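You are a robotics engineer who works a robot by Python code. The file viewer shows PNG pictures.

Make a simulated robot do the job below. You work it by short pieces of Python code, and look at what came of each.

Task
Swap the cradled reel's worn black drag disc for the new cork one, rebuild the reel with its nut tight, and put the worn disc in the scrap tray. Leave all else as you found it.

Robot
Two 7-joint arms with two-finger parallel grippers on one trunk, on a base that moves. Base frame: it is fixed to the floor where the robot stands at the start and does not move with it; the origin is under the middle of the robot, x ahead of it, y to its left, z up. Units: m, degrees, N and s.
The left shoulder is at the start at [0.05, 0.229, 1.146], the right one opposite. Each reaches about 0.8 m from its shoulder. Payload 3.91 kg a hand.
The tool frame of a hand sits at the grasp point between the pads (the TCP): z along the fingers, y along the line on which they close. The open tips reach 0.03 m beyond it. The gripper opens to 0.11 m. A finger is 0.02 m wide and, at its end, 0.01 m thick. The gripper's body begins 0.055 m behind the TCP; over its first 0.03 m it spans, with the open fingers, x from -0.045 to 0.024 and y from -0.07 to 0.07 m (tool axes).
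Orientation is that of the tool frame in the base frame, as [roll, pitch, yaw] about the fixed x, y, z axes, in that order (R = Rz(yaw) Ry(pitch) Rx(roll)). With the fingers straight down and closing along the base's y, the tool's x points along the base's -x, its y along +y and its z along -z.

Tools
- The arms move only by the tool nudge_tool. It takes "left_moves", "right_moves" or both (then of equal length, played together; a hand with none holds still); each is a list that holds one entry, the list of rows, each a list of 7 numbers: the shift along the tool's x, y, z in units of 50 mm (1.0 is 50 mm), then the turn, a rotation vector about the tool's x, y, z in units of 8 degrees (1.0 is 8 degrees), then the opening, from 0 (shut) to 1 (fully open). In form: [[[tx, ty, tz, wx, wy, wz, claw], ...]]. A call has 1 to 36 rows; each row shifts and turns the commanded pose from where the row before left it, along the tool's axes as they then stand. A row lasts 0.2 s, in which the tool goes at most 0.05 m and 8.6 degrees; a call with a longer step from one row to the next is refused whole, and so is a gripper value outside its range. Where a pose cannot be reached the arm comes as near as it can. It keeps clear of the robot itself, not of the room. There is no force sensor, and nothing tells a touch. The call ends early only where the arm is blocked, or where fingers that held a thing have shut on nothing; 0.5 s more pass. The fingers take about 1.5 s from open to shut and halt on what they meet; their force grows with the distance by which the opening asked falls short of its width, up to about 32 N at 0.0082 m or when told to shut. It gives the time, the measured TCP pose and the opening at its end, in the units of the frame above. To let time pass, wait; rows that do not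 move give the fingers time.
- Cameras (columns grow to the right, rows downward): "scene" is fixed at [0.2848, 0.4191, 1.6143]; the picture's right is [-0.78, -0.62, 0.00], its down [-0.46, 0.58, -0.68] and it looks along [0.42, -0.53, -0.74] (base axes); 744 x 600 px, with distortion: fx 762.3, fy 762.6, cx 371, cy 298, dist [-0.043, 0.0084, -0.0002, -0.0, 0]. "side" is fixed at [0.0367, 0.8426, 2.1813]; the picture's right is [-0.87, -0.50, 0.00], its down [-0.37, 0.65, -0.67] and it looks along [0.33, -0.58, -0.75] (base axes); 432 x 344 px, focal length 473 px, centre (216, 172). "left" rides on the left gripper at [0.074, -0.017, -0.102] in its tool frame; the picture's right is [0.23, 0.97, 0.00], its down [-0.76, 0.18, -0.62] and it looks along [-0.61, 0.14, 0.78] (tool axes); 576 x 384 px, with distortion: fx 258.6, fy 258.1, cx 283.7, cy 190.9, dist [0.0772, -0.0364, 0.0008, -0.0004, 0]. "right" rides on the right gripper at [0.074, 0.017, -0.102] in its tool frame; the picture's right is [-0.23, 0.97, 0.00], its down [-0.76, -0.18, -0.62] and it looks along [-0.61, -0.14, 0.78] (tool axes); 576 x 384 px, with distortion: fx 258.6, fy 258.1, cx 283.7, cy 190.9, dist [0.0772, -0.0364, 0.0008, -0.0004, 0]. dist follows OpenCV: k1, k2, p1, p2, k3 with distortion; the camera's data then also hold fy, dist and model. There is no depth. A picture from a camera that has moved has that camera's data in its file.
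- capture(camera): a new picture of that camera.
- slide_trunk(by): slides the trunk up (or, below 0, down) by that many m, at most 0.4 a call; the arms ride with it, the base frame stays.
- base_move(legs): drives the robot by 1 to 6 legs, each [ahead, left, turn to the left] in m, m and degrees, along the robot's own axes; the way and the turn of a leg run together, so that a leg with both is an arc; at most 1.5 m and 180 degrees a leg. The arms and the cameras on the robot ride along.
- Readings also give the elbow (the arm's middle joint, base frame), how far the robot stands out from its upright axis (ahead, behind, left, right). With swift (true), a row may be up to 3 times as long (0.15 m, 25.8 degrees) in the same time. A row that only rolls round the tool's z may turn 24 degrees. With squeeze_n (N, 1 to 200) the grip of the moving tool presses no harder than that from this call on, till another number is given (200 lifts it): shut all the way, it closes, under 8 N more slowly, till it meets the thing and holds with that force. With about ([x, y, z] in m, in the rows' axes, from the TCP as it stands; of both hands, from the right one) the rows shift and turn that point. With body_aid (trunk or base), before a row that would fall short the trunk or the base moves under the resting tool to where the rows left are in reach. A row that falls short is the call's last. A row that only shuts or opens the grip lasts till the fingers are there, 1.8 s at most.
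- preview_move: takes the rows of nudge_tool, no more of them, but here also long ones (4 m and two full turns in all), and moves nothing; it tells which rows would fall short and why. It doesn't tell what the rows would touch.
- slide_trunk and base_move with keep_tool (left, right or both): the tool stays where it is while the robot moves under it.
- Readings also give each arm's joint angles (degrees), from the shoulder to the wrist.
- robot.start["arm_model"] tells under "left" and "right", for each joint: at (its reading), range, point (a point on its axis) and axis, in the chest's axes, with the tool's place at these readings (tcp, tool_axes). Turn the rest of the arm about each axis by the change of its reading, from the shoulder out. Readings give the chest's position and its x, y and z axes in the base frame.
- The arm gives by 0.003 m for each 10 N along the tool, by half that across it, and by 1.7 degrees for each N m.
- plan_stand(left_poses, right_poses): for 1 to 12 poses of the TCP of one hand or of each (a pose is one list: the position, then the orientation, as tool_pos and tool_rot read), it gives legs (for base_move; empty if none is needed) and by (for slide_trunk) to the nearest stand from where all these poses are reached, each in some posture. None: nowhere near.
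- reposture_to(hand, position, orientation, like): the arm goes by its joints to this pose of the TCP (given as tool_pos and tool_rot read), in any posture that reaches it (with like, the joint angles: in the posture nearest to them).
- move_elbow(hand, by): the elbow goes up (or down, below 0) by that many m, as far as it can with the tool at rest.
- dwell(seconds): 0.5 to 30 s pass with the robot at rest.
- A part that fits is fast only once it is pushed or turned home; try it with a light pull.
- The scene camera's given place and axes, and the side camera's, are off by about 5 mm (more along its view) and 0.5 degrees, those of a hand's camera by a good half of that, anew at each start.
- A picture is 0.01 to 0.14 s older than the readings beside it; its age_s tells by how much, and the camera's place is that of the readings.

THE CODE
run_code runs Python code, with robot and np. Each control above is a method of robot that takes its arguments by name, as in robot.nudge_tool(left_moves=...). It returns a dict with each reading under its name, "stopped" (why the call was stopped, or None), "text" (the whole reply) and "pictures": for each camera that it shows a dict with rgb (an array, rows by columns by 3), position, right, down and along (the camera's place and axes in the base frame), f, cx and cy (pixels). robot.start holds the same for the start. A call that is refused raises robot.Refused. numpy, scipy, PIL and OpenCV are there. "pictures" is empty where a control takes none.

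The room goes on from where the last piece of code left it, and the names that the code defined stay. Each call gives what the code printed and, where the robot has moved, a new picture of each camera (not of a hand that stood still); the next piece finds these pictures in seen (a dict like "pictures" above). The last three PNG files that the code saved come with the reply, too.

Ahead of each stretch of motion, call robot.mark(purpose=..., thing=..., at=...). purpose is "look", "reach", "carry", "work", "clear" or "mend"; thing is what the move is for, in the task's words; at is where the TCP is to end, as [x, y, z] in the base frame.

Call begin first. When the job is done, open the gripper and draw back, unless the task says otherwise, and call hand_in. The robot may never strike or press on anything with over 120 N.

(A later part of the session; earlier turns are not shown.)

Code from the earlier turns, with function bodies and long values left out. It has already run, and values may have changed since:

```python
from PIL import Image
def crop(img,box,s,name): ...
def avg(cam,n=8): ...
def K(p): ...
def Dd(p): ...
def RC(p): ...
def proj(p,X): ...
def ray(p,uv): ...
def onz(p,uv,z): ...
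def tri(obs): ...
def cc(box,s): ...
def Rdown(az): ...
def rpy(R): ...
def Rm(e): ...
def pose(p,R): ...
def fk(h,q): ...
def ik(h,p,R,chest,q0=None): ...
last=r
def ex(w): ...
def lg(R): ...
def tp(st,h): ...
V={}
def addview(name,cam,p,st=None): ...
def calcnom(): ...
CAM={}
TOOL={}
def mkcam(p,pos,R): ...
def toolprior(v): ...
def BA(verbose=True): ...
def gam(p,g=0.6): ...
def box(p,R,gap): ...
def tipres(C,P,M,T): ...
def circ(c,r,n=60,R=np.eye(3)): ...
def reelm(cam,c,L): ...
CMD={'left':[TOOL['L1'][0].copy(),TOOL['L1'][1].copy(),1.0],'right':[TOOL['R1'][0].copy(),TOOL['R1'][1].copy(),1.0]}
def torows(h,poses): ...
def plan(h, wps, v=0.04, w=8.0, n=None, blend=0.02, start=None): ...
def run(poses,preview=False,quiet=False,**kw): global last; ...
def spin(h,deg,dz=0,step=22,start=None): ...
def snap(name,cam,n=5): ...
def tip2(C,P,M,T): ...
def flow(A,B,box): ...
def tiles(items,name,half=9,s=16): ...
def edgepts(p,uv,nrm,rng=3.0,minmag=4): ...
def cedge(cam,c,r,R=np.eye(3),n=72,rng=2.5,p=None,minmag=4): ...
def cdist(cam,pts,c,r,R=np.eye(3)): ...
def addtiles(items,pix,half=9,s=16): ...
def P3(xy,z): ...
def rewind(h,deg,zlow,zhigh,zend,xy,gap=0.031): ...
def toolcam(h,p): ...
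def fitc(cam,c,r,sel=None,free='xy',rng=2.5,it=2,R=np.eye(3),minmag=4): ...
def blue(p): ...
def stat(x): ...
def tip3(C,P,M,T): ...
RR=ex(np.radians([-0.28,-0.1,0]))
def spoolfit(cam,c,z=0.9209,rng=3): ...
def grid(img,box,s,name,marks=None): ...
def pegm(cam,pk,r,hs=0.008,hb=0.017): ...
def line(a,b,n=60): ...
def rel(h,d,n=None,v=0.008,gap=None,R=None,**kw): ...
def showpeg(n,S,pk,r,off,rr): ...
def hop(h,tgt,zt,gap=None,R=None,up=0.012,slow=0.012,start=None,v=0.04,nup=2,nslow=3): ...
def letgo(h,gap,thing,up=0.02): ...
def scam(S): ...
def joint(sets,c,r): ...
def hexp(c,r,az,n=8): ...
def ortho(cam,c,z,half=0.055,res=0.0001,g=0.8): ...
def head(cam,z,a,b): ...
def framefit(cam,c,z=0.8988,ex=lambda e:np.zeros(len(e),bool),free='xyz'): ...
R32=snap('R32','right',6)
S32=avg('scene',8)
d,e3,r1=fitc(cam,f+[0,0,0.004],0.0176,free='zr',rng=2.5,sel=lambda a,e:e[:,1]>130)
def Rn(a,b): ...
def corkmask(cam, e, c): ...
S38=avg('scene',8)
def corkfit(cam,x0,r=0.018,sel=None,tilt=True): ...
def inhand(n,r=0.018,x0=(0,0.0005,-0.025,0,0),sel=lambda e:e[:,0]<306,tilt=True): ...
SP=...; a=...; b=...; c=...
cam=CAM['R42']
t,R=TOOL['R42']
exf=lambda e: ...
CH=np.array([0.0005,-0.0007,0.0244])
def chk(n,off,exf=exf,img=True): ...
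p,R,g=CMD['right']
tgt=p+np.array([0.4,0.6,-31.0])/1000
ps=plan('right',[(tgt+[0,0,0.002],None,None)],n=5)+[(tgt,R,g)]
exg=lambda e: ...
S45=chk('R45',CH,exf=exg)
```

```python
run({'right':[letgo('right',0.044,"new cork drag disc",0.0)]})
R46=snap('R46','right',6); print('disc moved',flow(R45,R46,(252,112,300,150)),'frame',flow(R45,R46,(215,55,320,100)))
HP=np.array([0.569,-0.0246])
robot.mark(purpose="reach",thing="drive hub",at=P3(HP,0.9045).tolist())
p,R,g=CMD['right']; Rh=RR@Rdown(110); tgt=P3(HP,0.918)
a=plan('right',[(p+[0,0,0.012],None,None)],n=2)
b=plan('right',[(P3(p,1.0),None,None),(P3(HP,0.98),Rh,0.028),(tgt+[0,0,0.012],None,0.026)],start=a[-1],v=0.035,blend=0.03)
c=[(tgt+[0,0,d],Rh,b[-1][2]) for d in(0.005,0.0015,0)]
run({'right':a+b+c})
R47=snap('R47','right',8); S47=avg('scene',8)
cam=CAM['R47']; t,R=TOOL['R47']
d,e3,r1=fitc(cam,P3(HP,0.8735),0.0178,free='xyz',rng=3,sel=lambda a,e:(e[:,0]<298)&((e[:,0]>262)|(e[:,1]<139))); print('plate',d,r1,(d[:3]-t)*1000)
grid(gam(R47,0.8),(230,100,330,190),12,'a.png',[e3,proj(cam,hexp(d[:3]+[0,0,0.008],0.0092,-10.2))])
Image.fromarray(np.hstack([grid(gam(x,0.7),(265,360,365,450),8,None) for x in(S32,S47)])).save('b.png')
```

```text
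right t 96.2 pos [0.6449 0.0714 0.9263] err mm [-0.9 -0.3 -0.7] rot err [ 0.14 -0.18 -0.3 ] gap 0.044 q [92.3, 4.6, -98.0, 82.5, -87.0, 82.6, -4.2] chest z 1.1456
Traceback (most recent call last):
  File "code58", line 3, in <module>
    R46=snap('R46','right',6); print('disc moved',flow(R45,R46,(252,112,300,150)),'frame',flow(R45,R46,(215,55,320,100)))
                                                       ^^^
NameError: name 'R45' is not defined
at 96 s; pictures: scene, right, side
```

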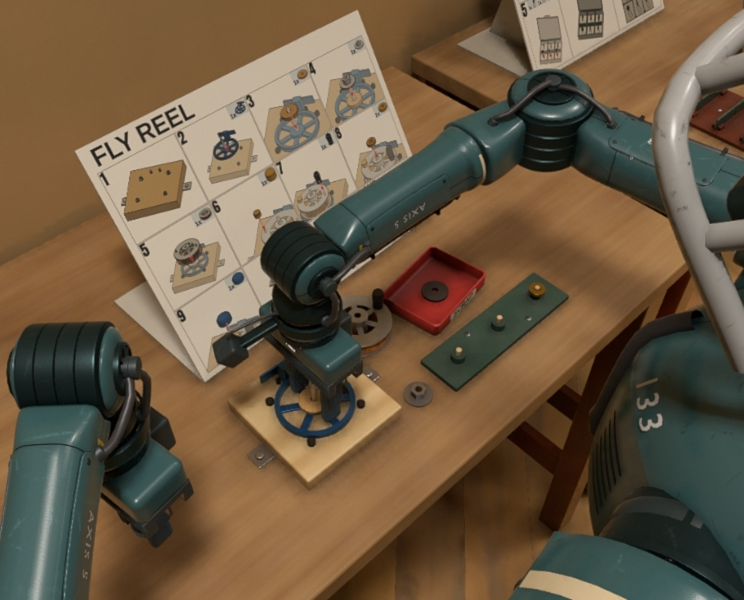

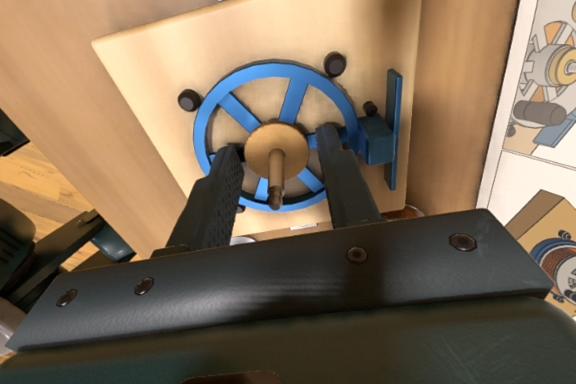

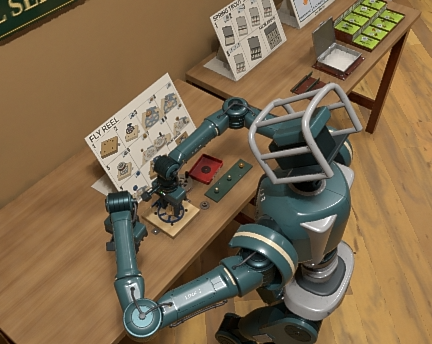

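```python
R45=V['R45']['pic']; print('disc moved',flow(R45,R46,(252,112,300,150)),'frame',flow(R45,R46,(215,55,320,100)))
HP=np.array([0.569,-0.0246])
robot.mark(purpose="reach",thing="drive hub",at=P3(HP,0.9045).tolist())
p,R,g=CMD['right']; Rh=RR@Rdown(110); tgt=P3(HP+[0.0006,0],0.918)
a=plan('right',[(p+[0,0,0.012],None,None)],n=2)
b=plan('right',[(P3(p,1.0),None,None),(P3(tgt,0.98),Rh,0.028),(tgt+[0,0,0.012],None,0.026)],start=a[-1],v=0.035,blend=0.03)
c=[(tgt+[0,0,d],Rh,b[-1][2]) for d in(0.005,0.0015,0)]
run({'right':a+b+c})
R47=snap('R47','right',8); S47=avg('scene',8)
cam=CAM['R47']; t,R=TOOL['R47']
d,e3,r1=fitc(cam,P3(HP,0.8735),0.0178,free='xyz',rng=3,sel=lambda a,e:(e[:,0]<298)&((e[:,0]>262)|(e[:,1]<139))); print('plate',d,r1,(d[:3]-t)*1000)
grid(gam(R47,0.8),(230,100,330,190),12,'a.png',[e3,proj(cam,hexp(d[:3]+[0,0,0.008],0.0092,-10.2))])
Image.fromarray(np.hstack([grid(gam(x,0.7),(265,360,365,450),8,None) for x in(S32,S47)])).save('b.png')
```

```text
disc moved [-0.3  -0.51  0.98] frame [0.01 0.44 0.99]
right t 99.2 pos [ 0.5705 -0.0237  0.9185] err mm [0.9 0.9 0.5] rot err [-0.06 -0.13 -0.2 ] gap 0.0252 q [91.6, 24.5, -99.1, 112.6, -92.1, 82.0, -21.6] chest z 1.1465
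plate [0.5696 0.029  0.953  0.0178] 0.26721166859172296 [-1.0922 52.8216 34.5334]
at 99 s; pictures: scene, right, side, a.png, b.png
```

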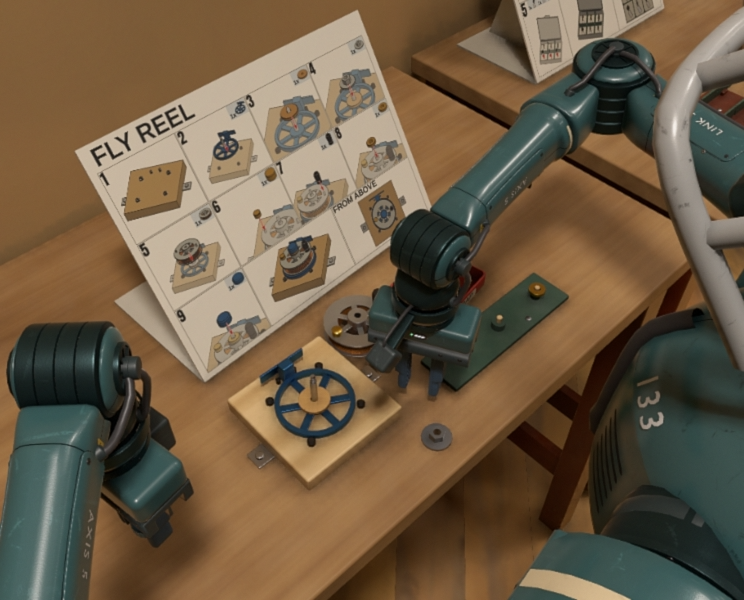

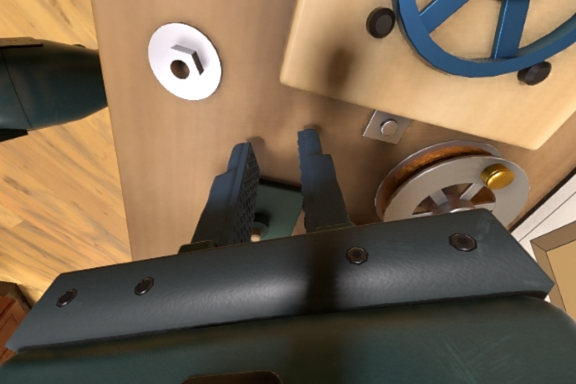

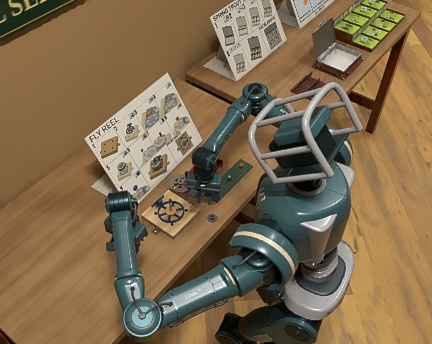

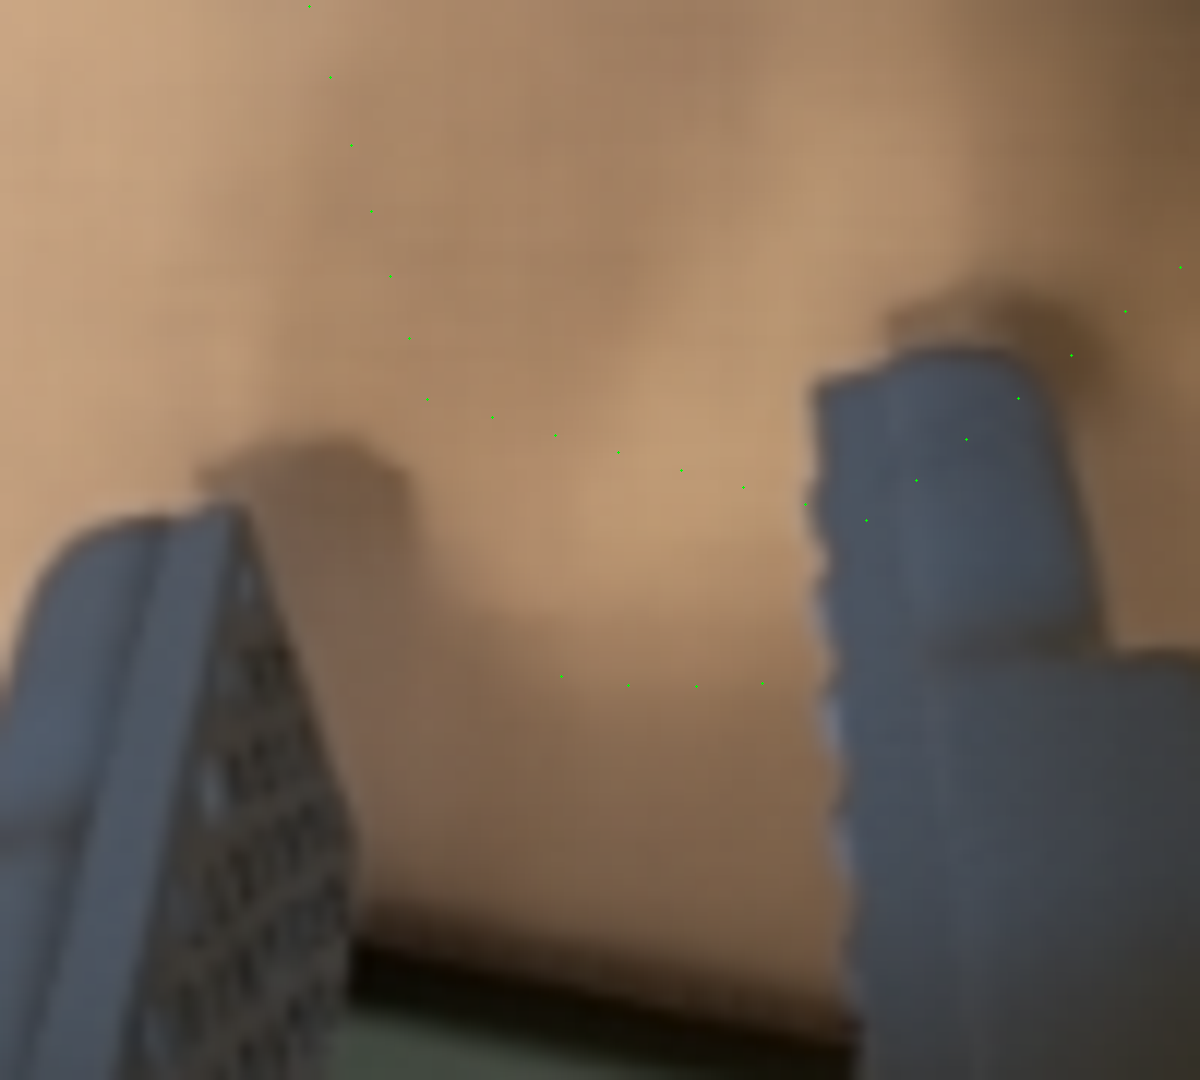

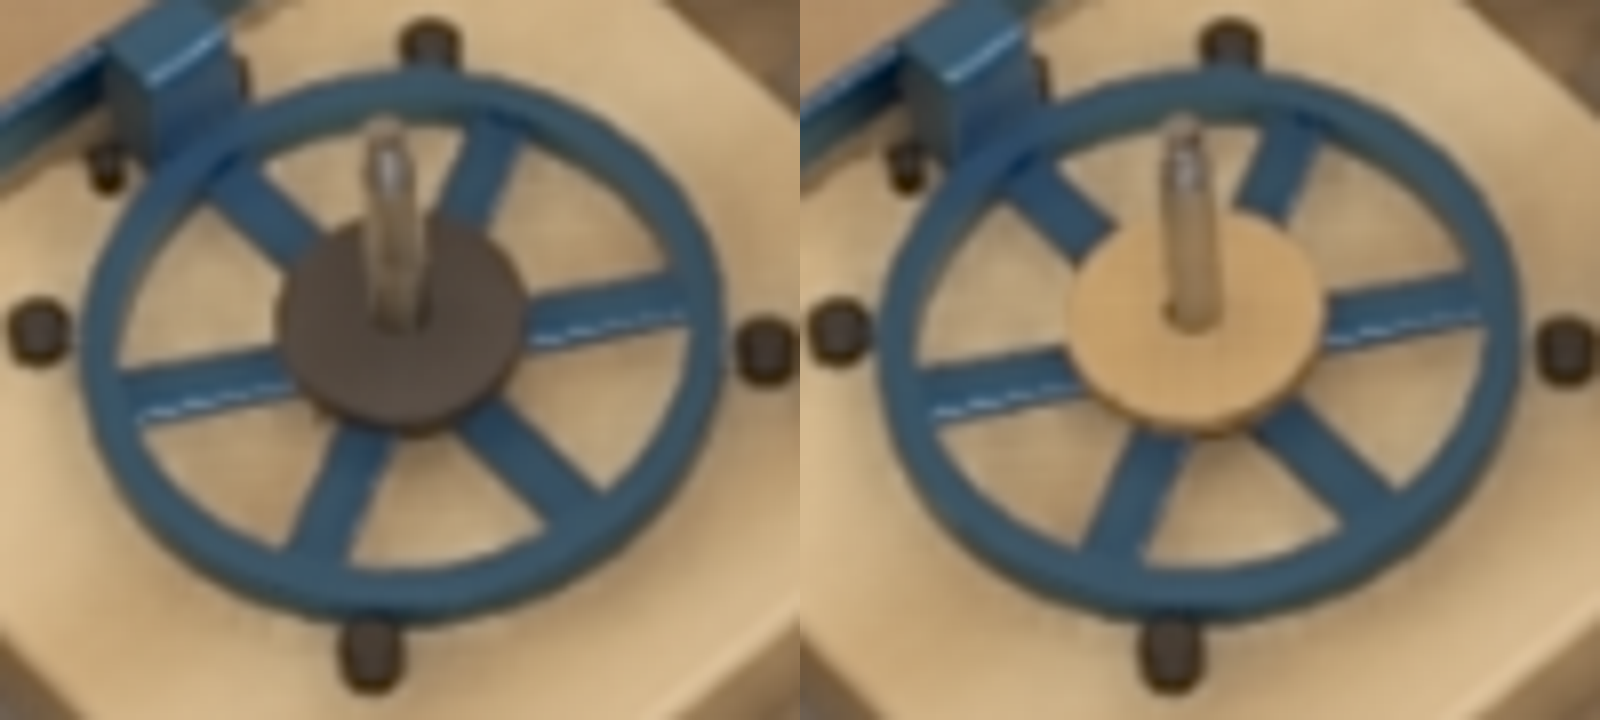

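```python
cam=CAM['R47']; SC=scam(S47)
h0=onz(cam,(184,62),0.8745); print(h0,onz(SC,(436,437),0.8745))
d,e3,r1=fitc(cam,h0,0.018,free='xyz',rng=4); print('plate',d,r1)
d2,e4,r1=fitc(SC,h0,0.018,free='xy',rng=3); print('scene',d2,r1)
a=grid(R47['f32'],(140,15,230,105),10,None,[e3]); b=grid(gam(S47,0.7),(413,414,458,459),20,None)[:, 100:800]
Image.fromarray(np.hstack([a,b])).save('a.png')
df=np.abs(S47['f32']/S47['f32'].mean()-S45['f32']/S45['f32'].mean()).sum(2)*150
Image.fromarray(np.clip(df,0,255).astype(np.uint8)).save('b.png')
print('washer',flow(S45,S47,(524,279,549,303)),'spool',flow(S45,S47,(322,305,360,345)))
```

```text
[0.5199 0.0121 0.8745] [0.5177 0.0136 0.8745]
plate [0.5185 0.0094 0.8688 0.018 ] 0.06539400228378739
scene [0.5175 0.0132 0.8745 0.018 ] 0.20149591018688556
washer [-0.03  0.01  0.99] spool None
at 99 s; pictures: a.png, b.png
```

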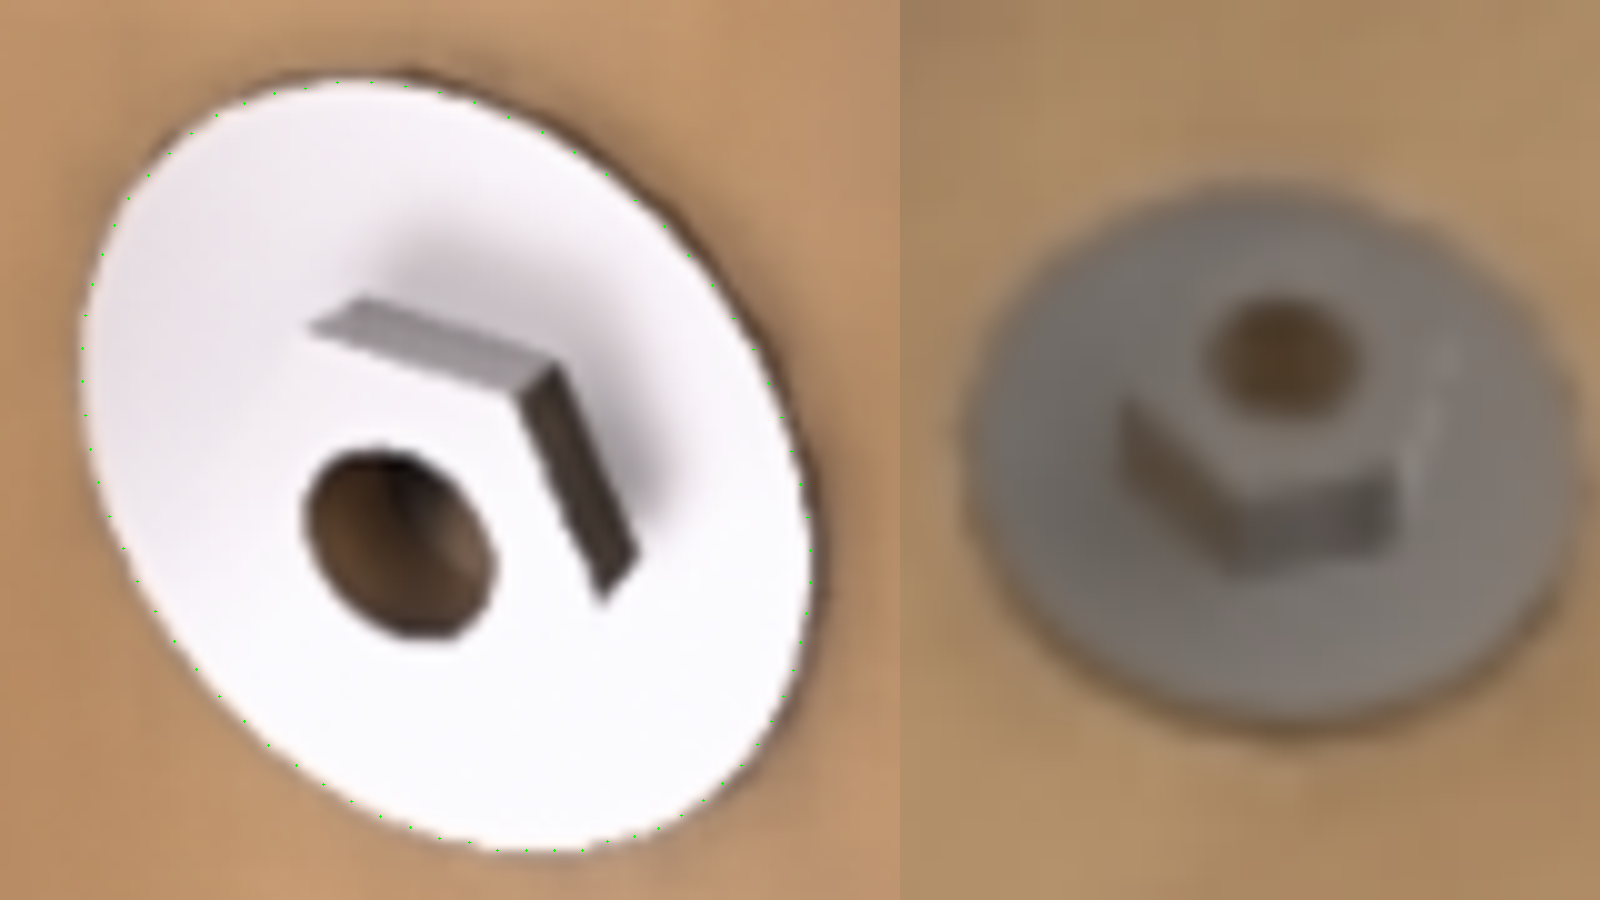

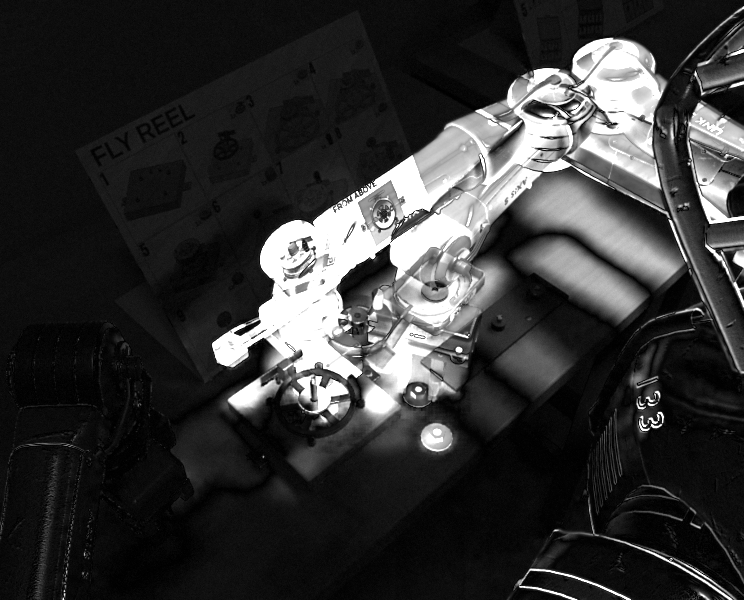

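```python
cA=cc((140,15),10); cB=lambda u,v:cc((413,414),20)(u-900+100,v)
hc,res=tri([(cam,cA(401,545)),(SC,cB(1282,358))]); print(hc,res)
hs=[head(cam,0.881,cA(303,328),cA(515,400)),head(cam,0.881,cA(515,400),cA(602,608))+60,head(cam,0.873,cA(360,294),cA(557,358)),head(cam,0.873,cA(557,358),cA(642,553))+60,head(cam,0.881,cA(303,328),cA(602,608))+30]
print(hs); ha=np.mean(hs)   # edge direction == tool x direction for a flat grip (mod 60)
az=min([ha+60*k for k in range(-3,6)],key=lambda a:abs(a-110)); print('az',az)
HP=hc[:2]
robot.mark(purpose="mend",thing="drive hub",at=P3(HP,0.9045).tolist())
p,R,g=CMD['right']; Rh=RR@Rdown(az); tgt=P3(HP+[0.0002,-0.0004],0.918)
b=plan('right',[((p+tgt)/2+[0,0,0.012],R@ex(0.6*lg(R.T@Rh)),None),(tgt+[0,0,0.004],Rh,None)],v=0.02,blend=0.03)
run({'right':b+[(tgt+[0,0,0.001],Rh,g),(tgt,Rh,g)]})
R48=snap('R48','right',8); S48=avg('scene',4)
cam=CAM['R48']; t,R=TOOL['R48']
d,e3,r1=fitc(cam,P3(HP,0.8733),0.0178,free='xy',rng=3,sel=lambda a,e:(e[:,0]<298)&((e[:,0]>262)|(e[:,1]<139))); print('plate',d,r1,(d[:3]-t)*1000)
d2,e4,r1=fitc(cam,d[:3]+[0,0,0.008],0.0041,free='xyr',rng=2); print('hole',d2,r1,(d2[:3]-t)*1000)
grid(gam(R48,0.8),(230,100,330,190),12,'a.png',[e3,e4,proj(cam,hexp(d[:3]+[0,0,0.008],0.0092,az))])
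```

```text
[0.5194 0.0104 0.8806] [array([ 0.1, -0.3]), array([ 0.1, -0.1])]
[np.float64(-10.551198657994217), np.float64(-10.186306128076595), np.float64(-9.526254479711888), np.float64(-8.267227097555363), np.float64(-10.160176257518401)]
az 110.2617674758287
right t 100.9 pos [0.5173 0.013  0.9188] err mm [-2.3  3.   0.8] rot err [-0.06 -0.13  0.14] gap 0.0252 q [92.1, 17.4, -99.3, 117.8, -92.5, 81.7, -10.0] chest z 1.1452
plate [0.518  0.011  0.8733 0.0178] 0.41055286114378947 [  0.4047  -1.67   -45.2396]
hole [0.5177 0.0109 0.8813 0.0043] 0.05716426923274895 [  0.0944  -1.7261 -37.2396]
at 101 s; pictures: scene, right, side, a.png
```

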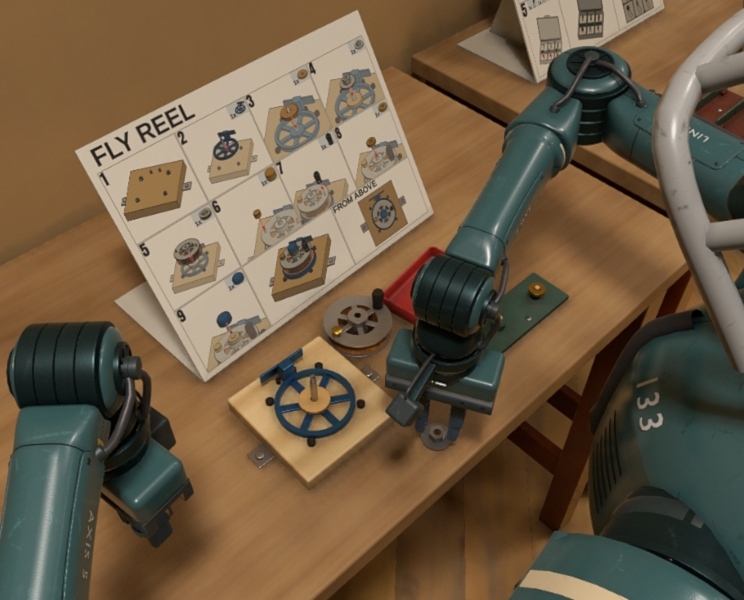

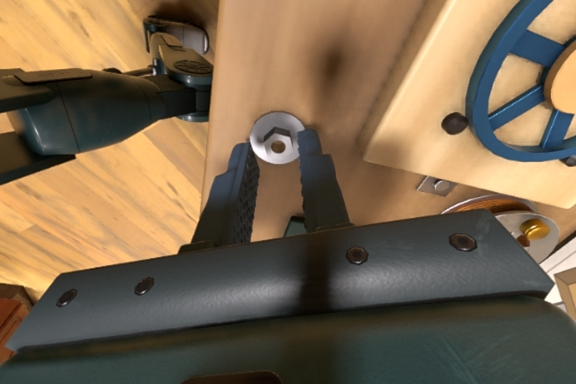

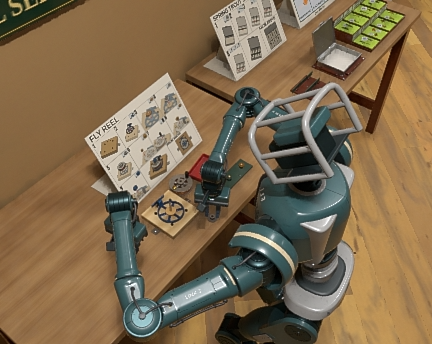

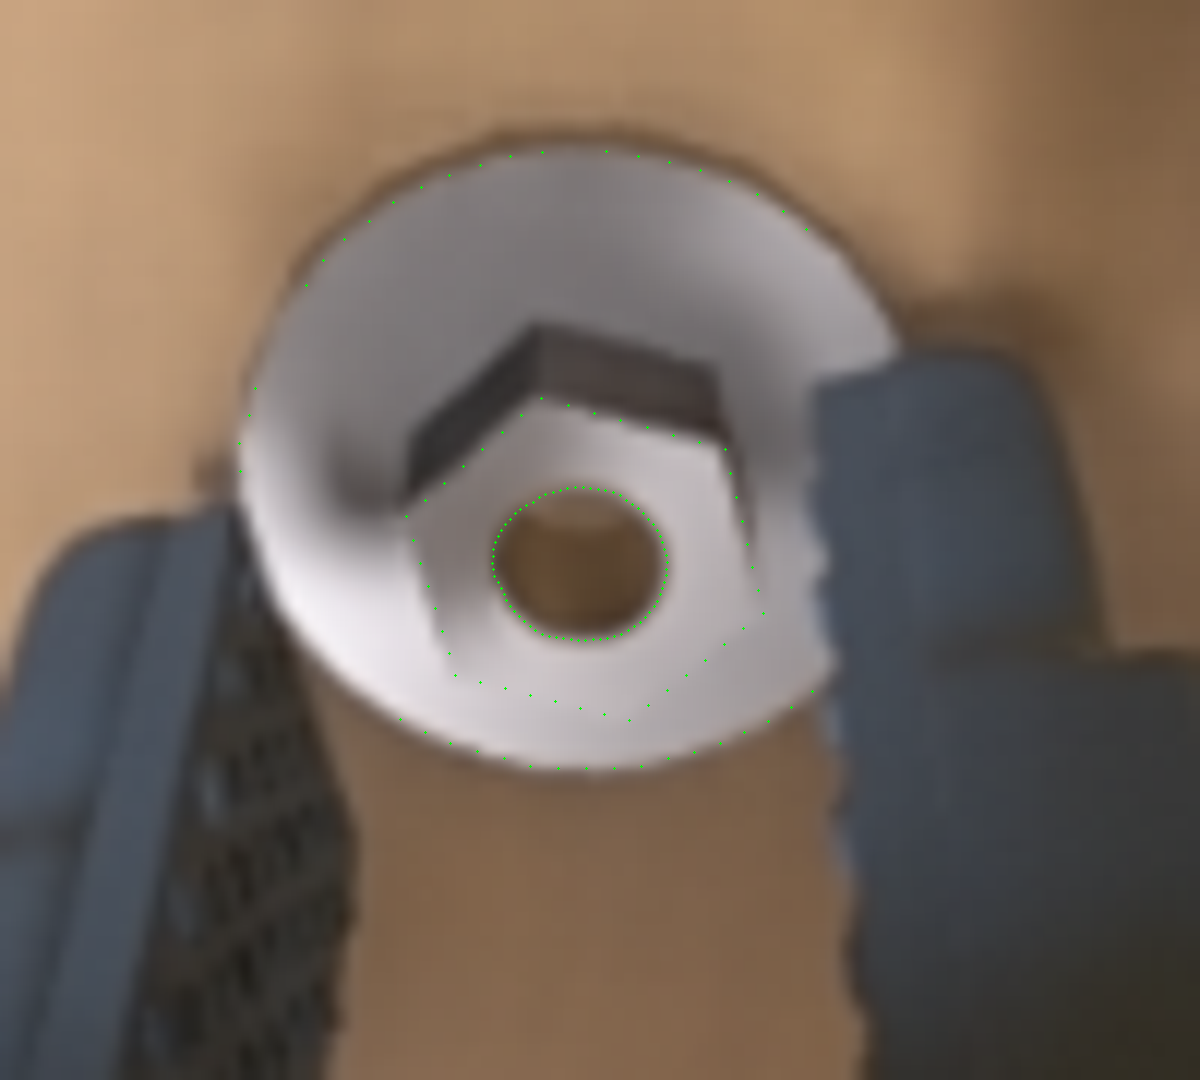

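```python
p,R,g=CMD['right']; tgt=p+np.array([0.2,-0.7,-14.0])/1000
run({'right':plan('right',[(tgt,None,None)],n=4)+[(tgt,R,0.0)]},squeeze_n=16)
R49=snap('R49','right',8)
def holefit(n,z,r,c=(0,0.0007)):
    cam=toolcam('right',V[n]['pic']); d,e,r1=fitc(cam,[c[0],c[1],-z],r,free='xyr',rng=2.5); print(n,'hole in hand',(d*[1000,-1000,-1000,1000]).round(2),round(r1,2)); return d[:3]*[1,-1,-1],e
holefit('R32',0.0236,0.0042); hh,e=holefit('R49',0.0236,0.0042)
if 0.0148<last['right_finger_gap']<0.0165:
    SP=np.array([0.6446,0.0726])
    robot.mark(purpose="carry",thing="drive hub",at=P3(SP,0.937).tolist())
    p,R,g=CMD['right']; Rh=RR@Rdown(110.6); tgt=P3(SP+[0.0008,-0.0003],0.988)
    a=plan('right',[(p+[0,0,0.012],None,None)],n=2)
    b=plan('right',[(P3(p,0.985),None,None),(P3(tgt,1.016),Rh,None),(tgt+[0,0,0.009],None,None)],start=a[-1],v=0.034,blend=0.04)
    c=[(tgt+[0,0,d],Rh,g) for d in(0.004,0.001,0)]
    run({'right':a+b+c})
exh=lambda e:((e[:,1]>118)&(e[:,0]>244)&(e[:,0]<320))|((e[:,1]>141)&(e[:,0]>228)&(e[:,0]<330))
S50=chk('R50',hh,exf=exh); holefit('R50',0.0236,0.0042)
Image.fromarray(np.hstack([grid(gam(x,0.8),(220,90,340,210),6.5,None) for x in(R32,R49)])).save('b.png')
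```

```text
right t 102.7 pos [0.519  0.0104 0.9033] err mm [-0.8  1.1 -0.7] rot err [-0.06 -0.13  0.14] gap 0.0155 q [90.6, 17.4, -100.8, 117.3, -94.6, 80.6, -10.1] chest z 1.1452
R32 hole in hand [-0.67 -0.95 23.6   4.37] 0.07
R49 hole in hand [-1.62 -0.95 23.6   4.34] 0.05
right t 105.6 pos [0.6452 0.0729 0.9884] err mm [-0.2  0.6  0.4] rot err [-0.06 -0.13 -0.2 ] gap 0.0154 q [96.3, 4.8, -92.1, 82.1, -83.8, 89.5, -33.2] chest z 1.1452
frame [0.6446 0.073  0.8998] 0.11 part-frame [ 0.08 -1.34 65.51] ring in scene [ 0.15 -0.25  1.  ]
R50 hole in hand [-1.61 -1.02 23.6   4.46] 0.11
at 106 s; pictures: scene, right, side, a.png, b.png
```

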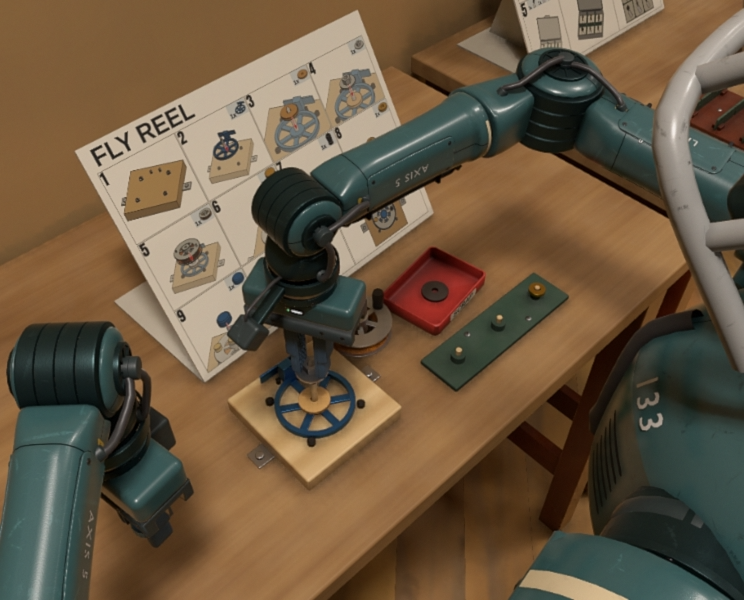

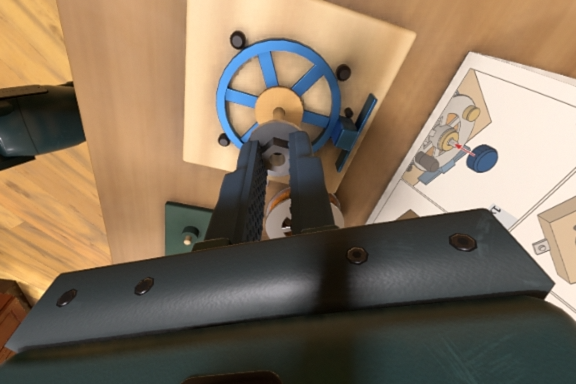

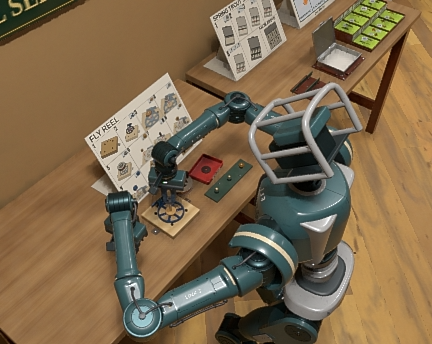

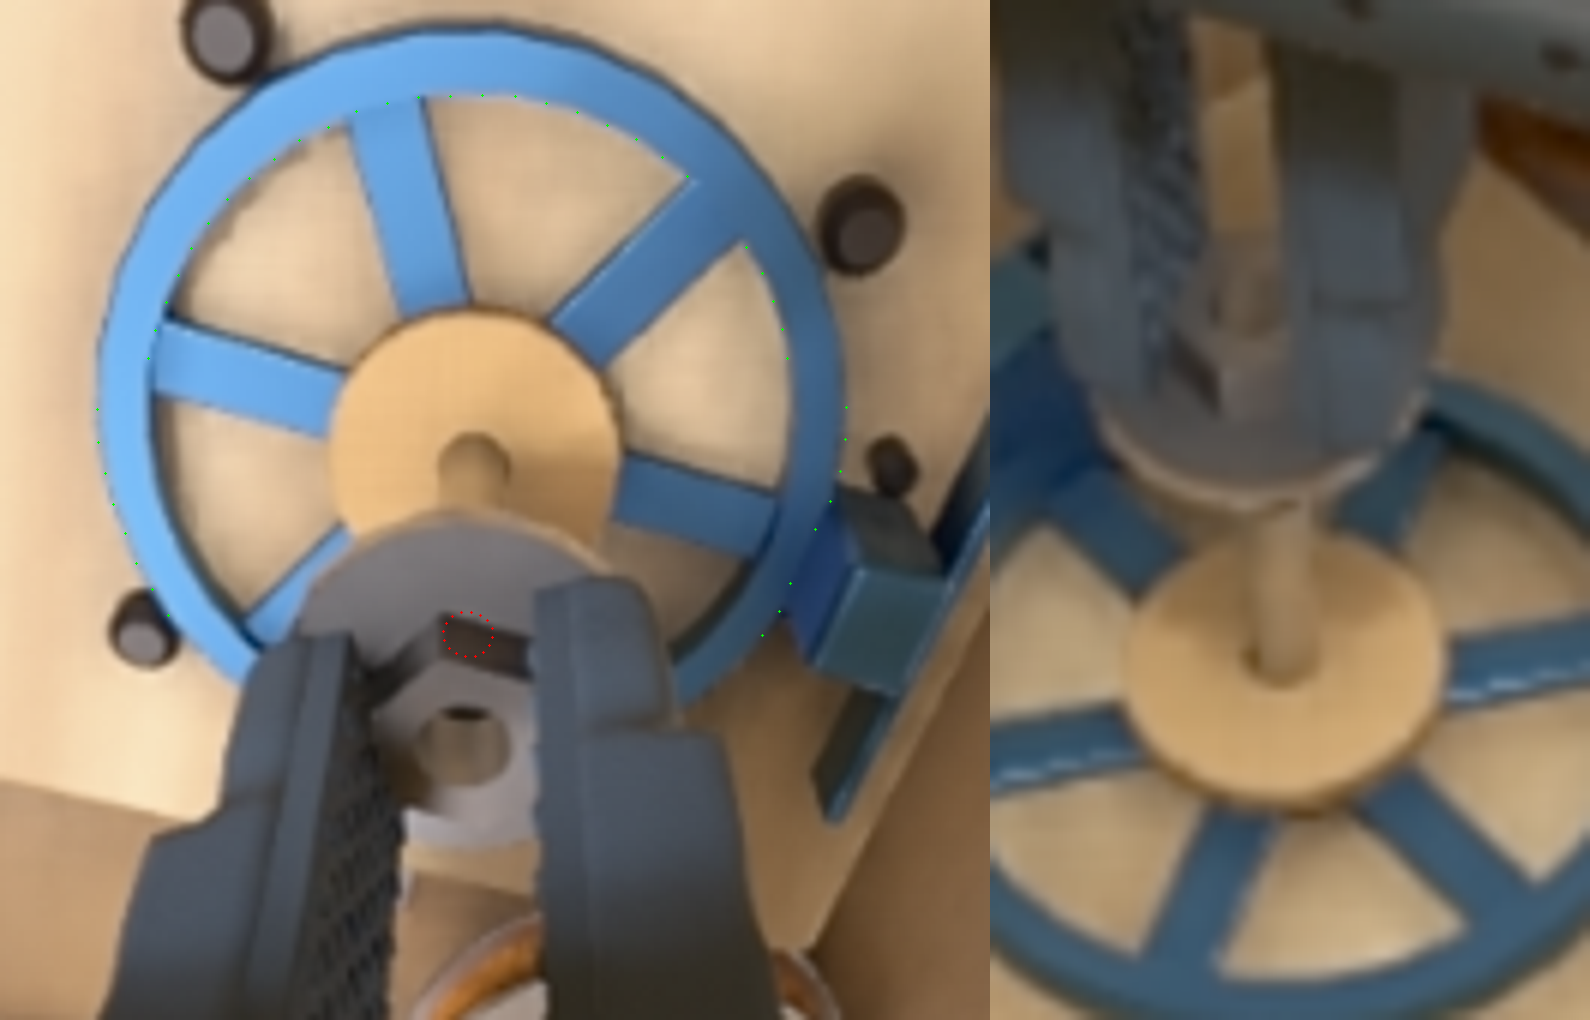

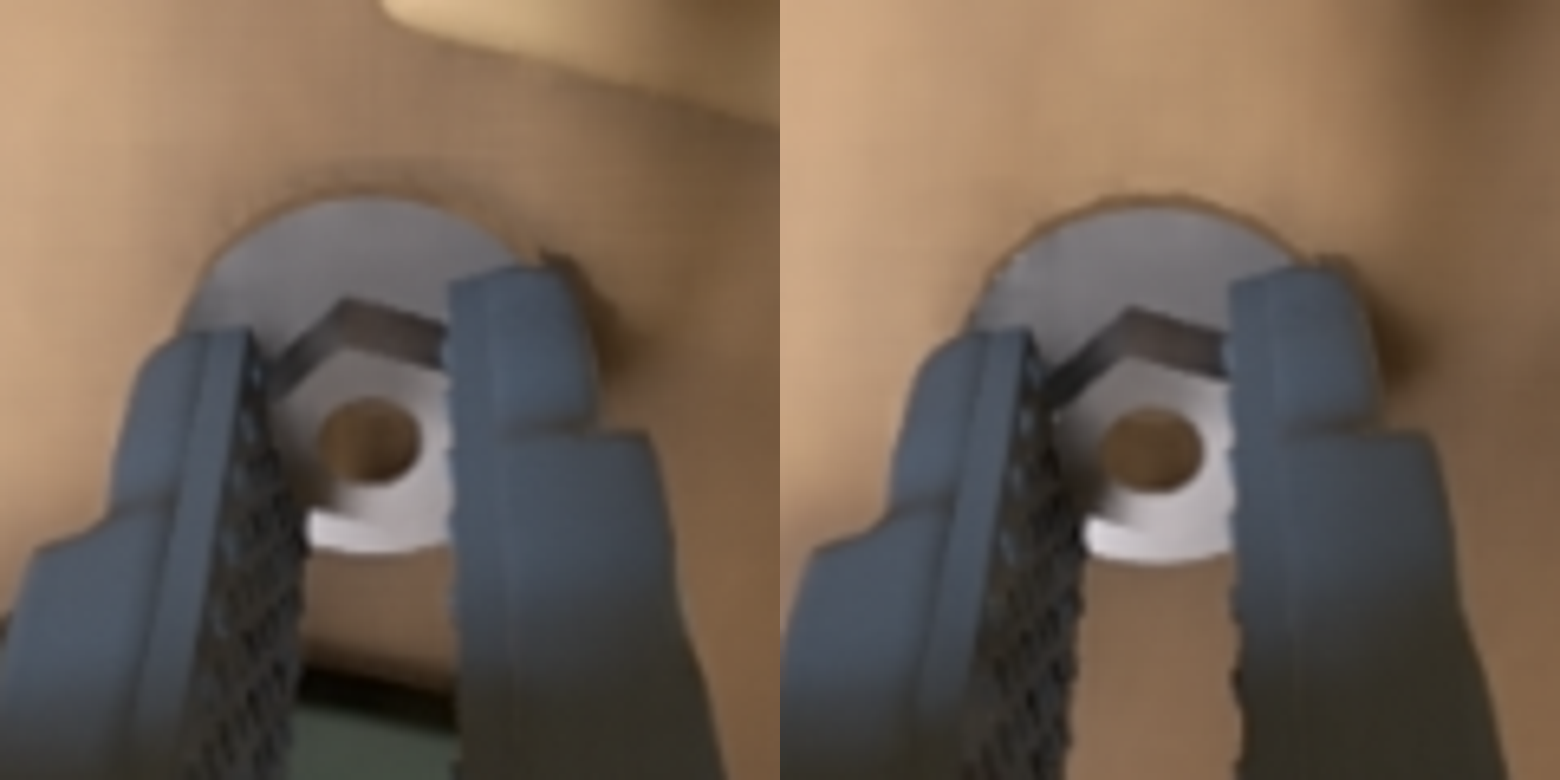

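```python
hh=np.array([-0.00115,-0.00085,0.0228])
rel('right',[0.1,0.9,-8],n=3)
S51=chk('R51',hh,exf=exh)
```

```text
right t 106.7 pos [0.6434 0.0742 0.9817] err mm [-2.1  1.   1.7] rot err [-0.06 -0.13 -0.2 ] gap 0.0154 q [95.7, 4.7, -92.6, 82.2, -84.4, 88.9, -33.0] chest z 1.1452
frame [0.6438 0.0728 0.8992] 0.1 part-frame [-0.42 -0.12 59.62] ring in scene [ 0.17 -0.26  1.  ]
at 107 s; pictures: scene, right, side, a.png
```

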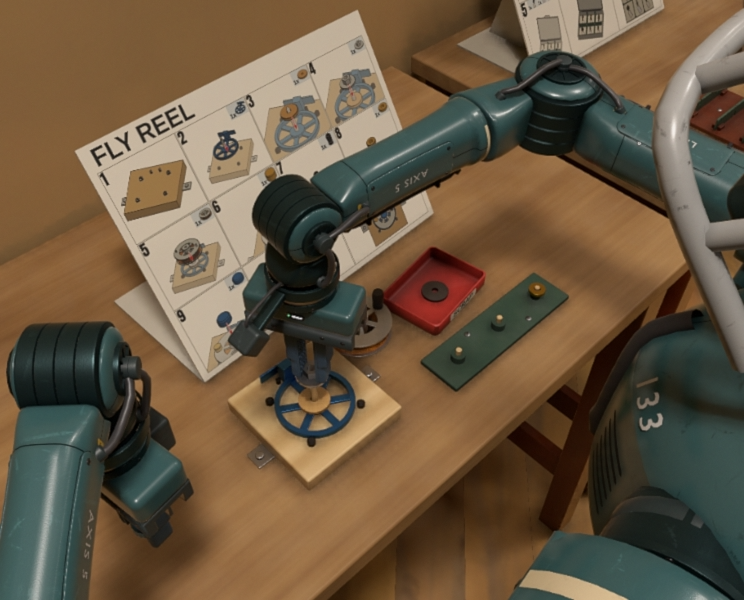

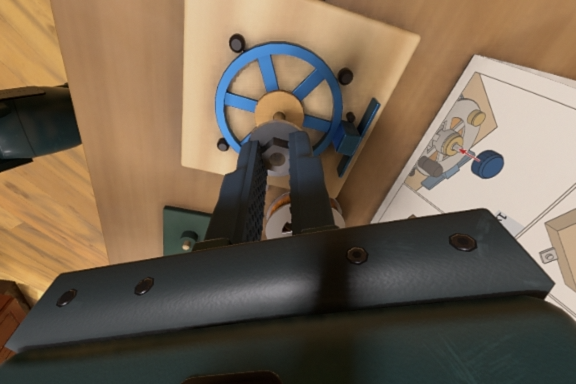

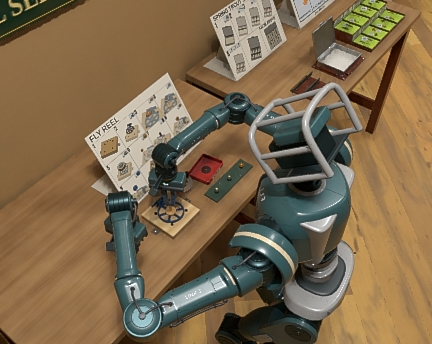

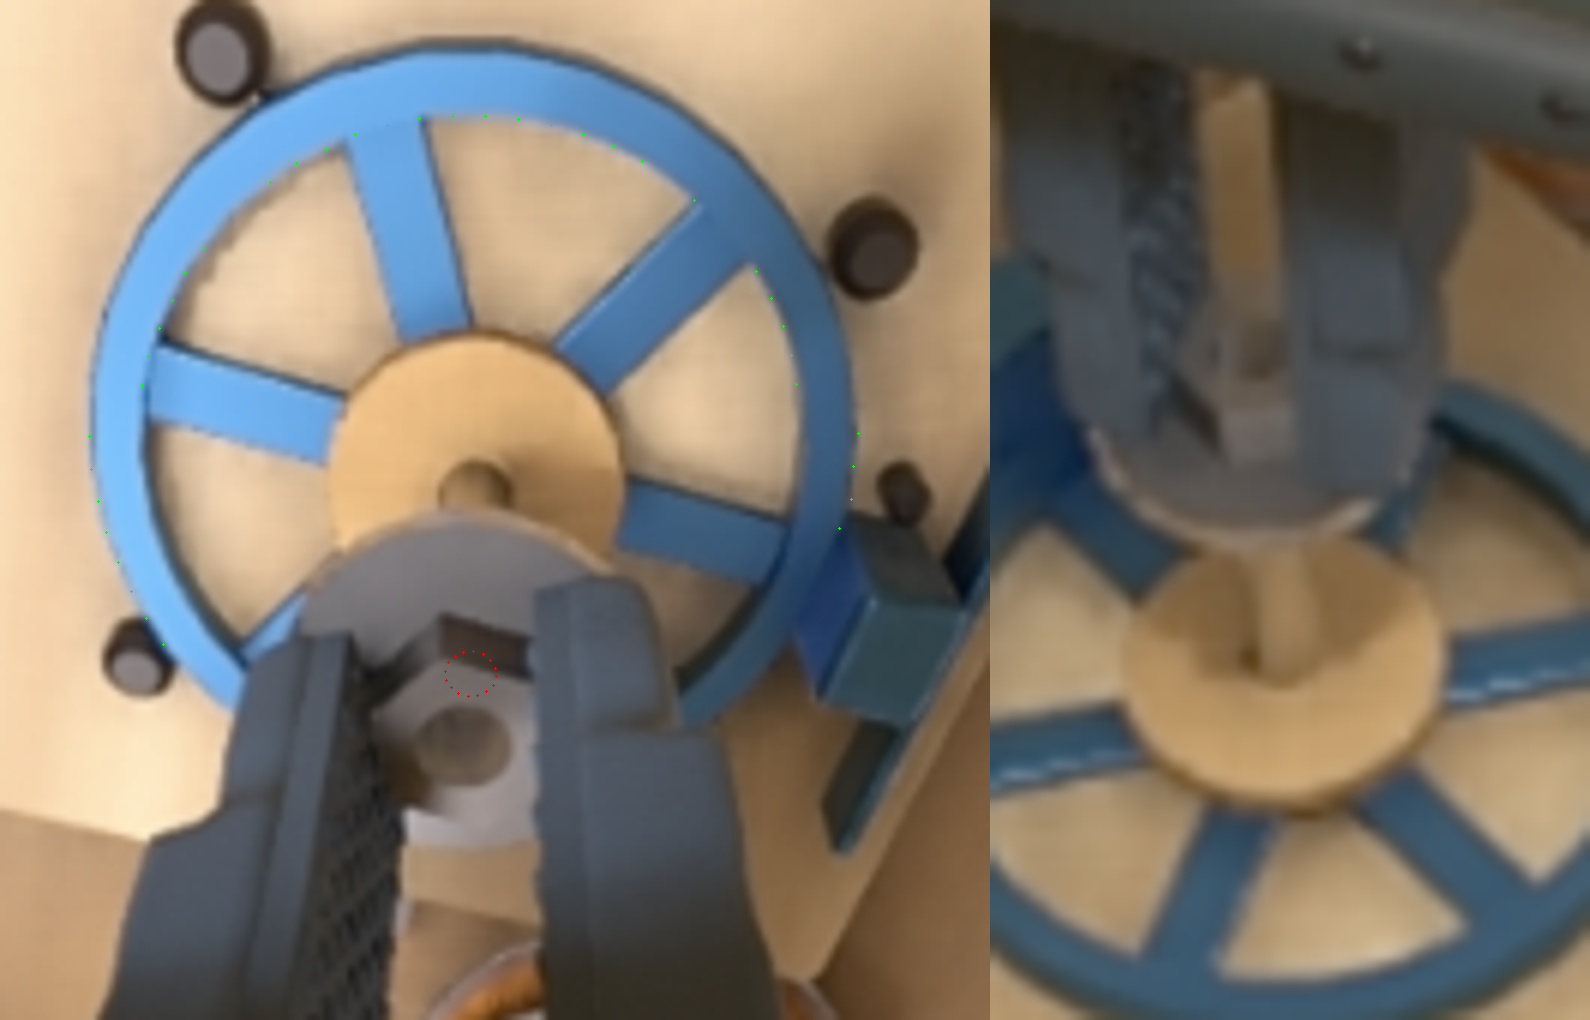

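```python
rel('right',[0.3,0.3,-18],n=5)
S52=chk('R52',hh,exf=exh,img=False)
t,R=TOOL['R52']; f,_,_=framefit(CAM['R52'],SP,ex=exh); d=((t+R@hh)-f)*1000
if d[2]<42.6 and np.abs(d[:2]).max()<1.0:
    p,R,g=CMD['right']; tgt=p+np.array([-0.5*d[0],-0.5*d[1],-(d[2]-14.0)])/1000
    run({'right':plan('right',[(tgt+[0,0,0.002],None,None)],n=5)+[(tgt,R,g)]})
S53=chk('R53',hh,exf=lambda e:exh(e)&~((e[:,1]>195)&(e[:,0]>268)&(e[:,0]<288)))
```

```text
right t 107.9 pos [0.6449 0.0743 0.9632] err mm [-0.9  0.8  1.2] rot err [-0.06 -0.13 -0.2 ] gap 0.0154 q [94.1, 4.7, -93.8, 82.4, -85.8, 87.3, -32.8] chest z 1.1452
frame [0.6444 0.0733 0.899 ] 0.11 part-frame [-0.17 -0.55 41.62] ring in scene [-0.15  0.06  1.  ]
right t 109.5 pos [0.6452 0.0744 0.9367] err mm [-0.7  0.6  2.3] rot err [-0.06 -0.13 -0.2 ] gap 0.0154 q [91.6, 4.4, -95.6, 82.0, -87.9, 84.9, -32.9] chest z 1.1453
frame [0.6441 0.0733 0.8998] 0.11 part-frame [ 0.19 -0.48 14.3 ] ring in scene [-0.41  0.24  0.99]
at 110 s; pictures: scene, right, side, a.png
```

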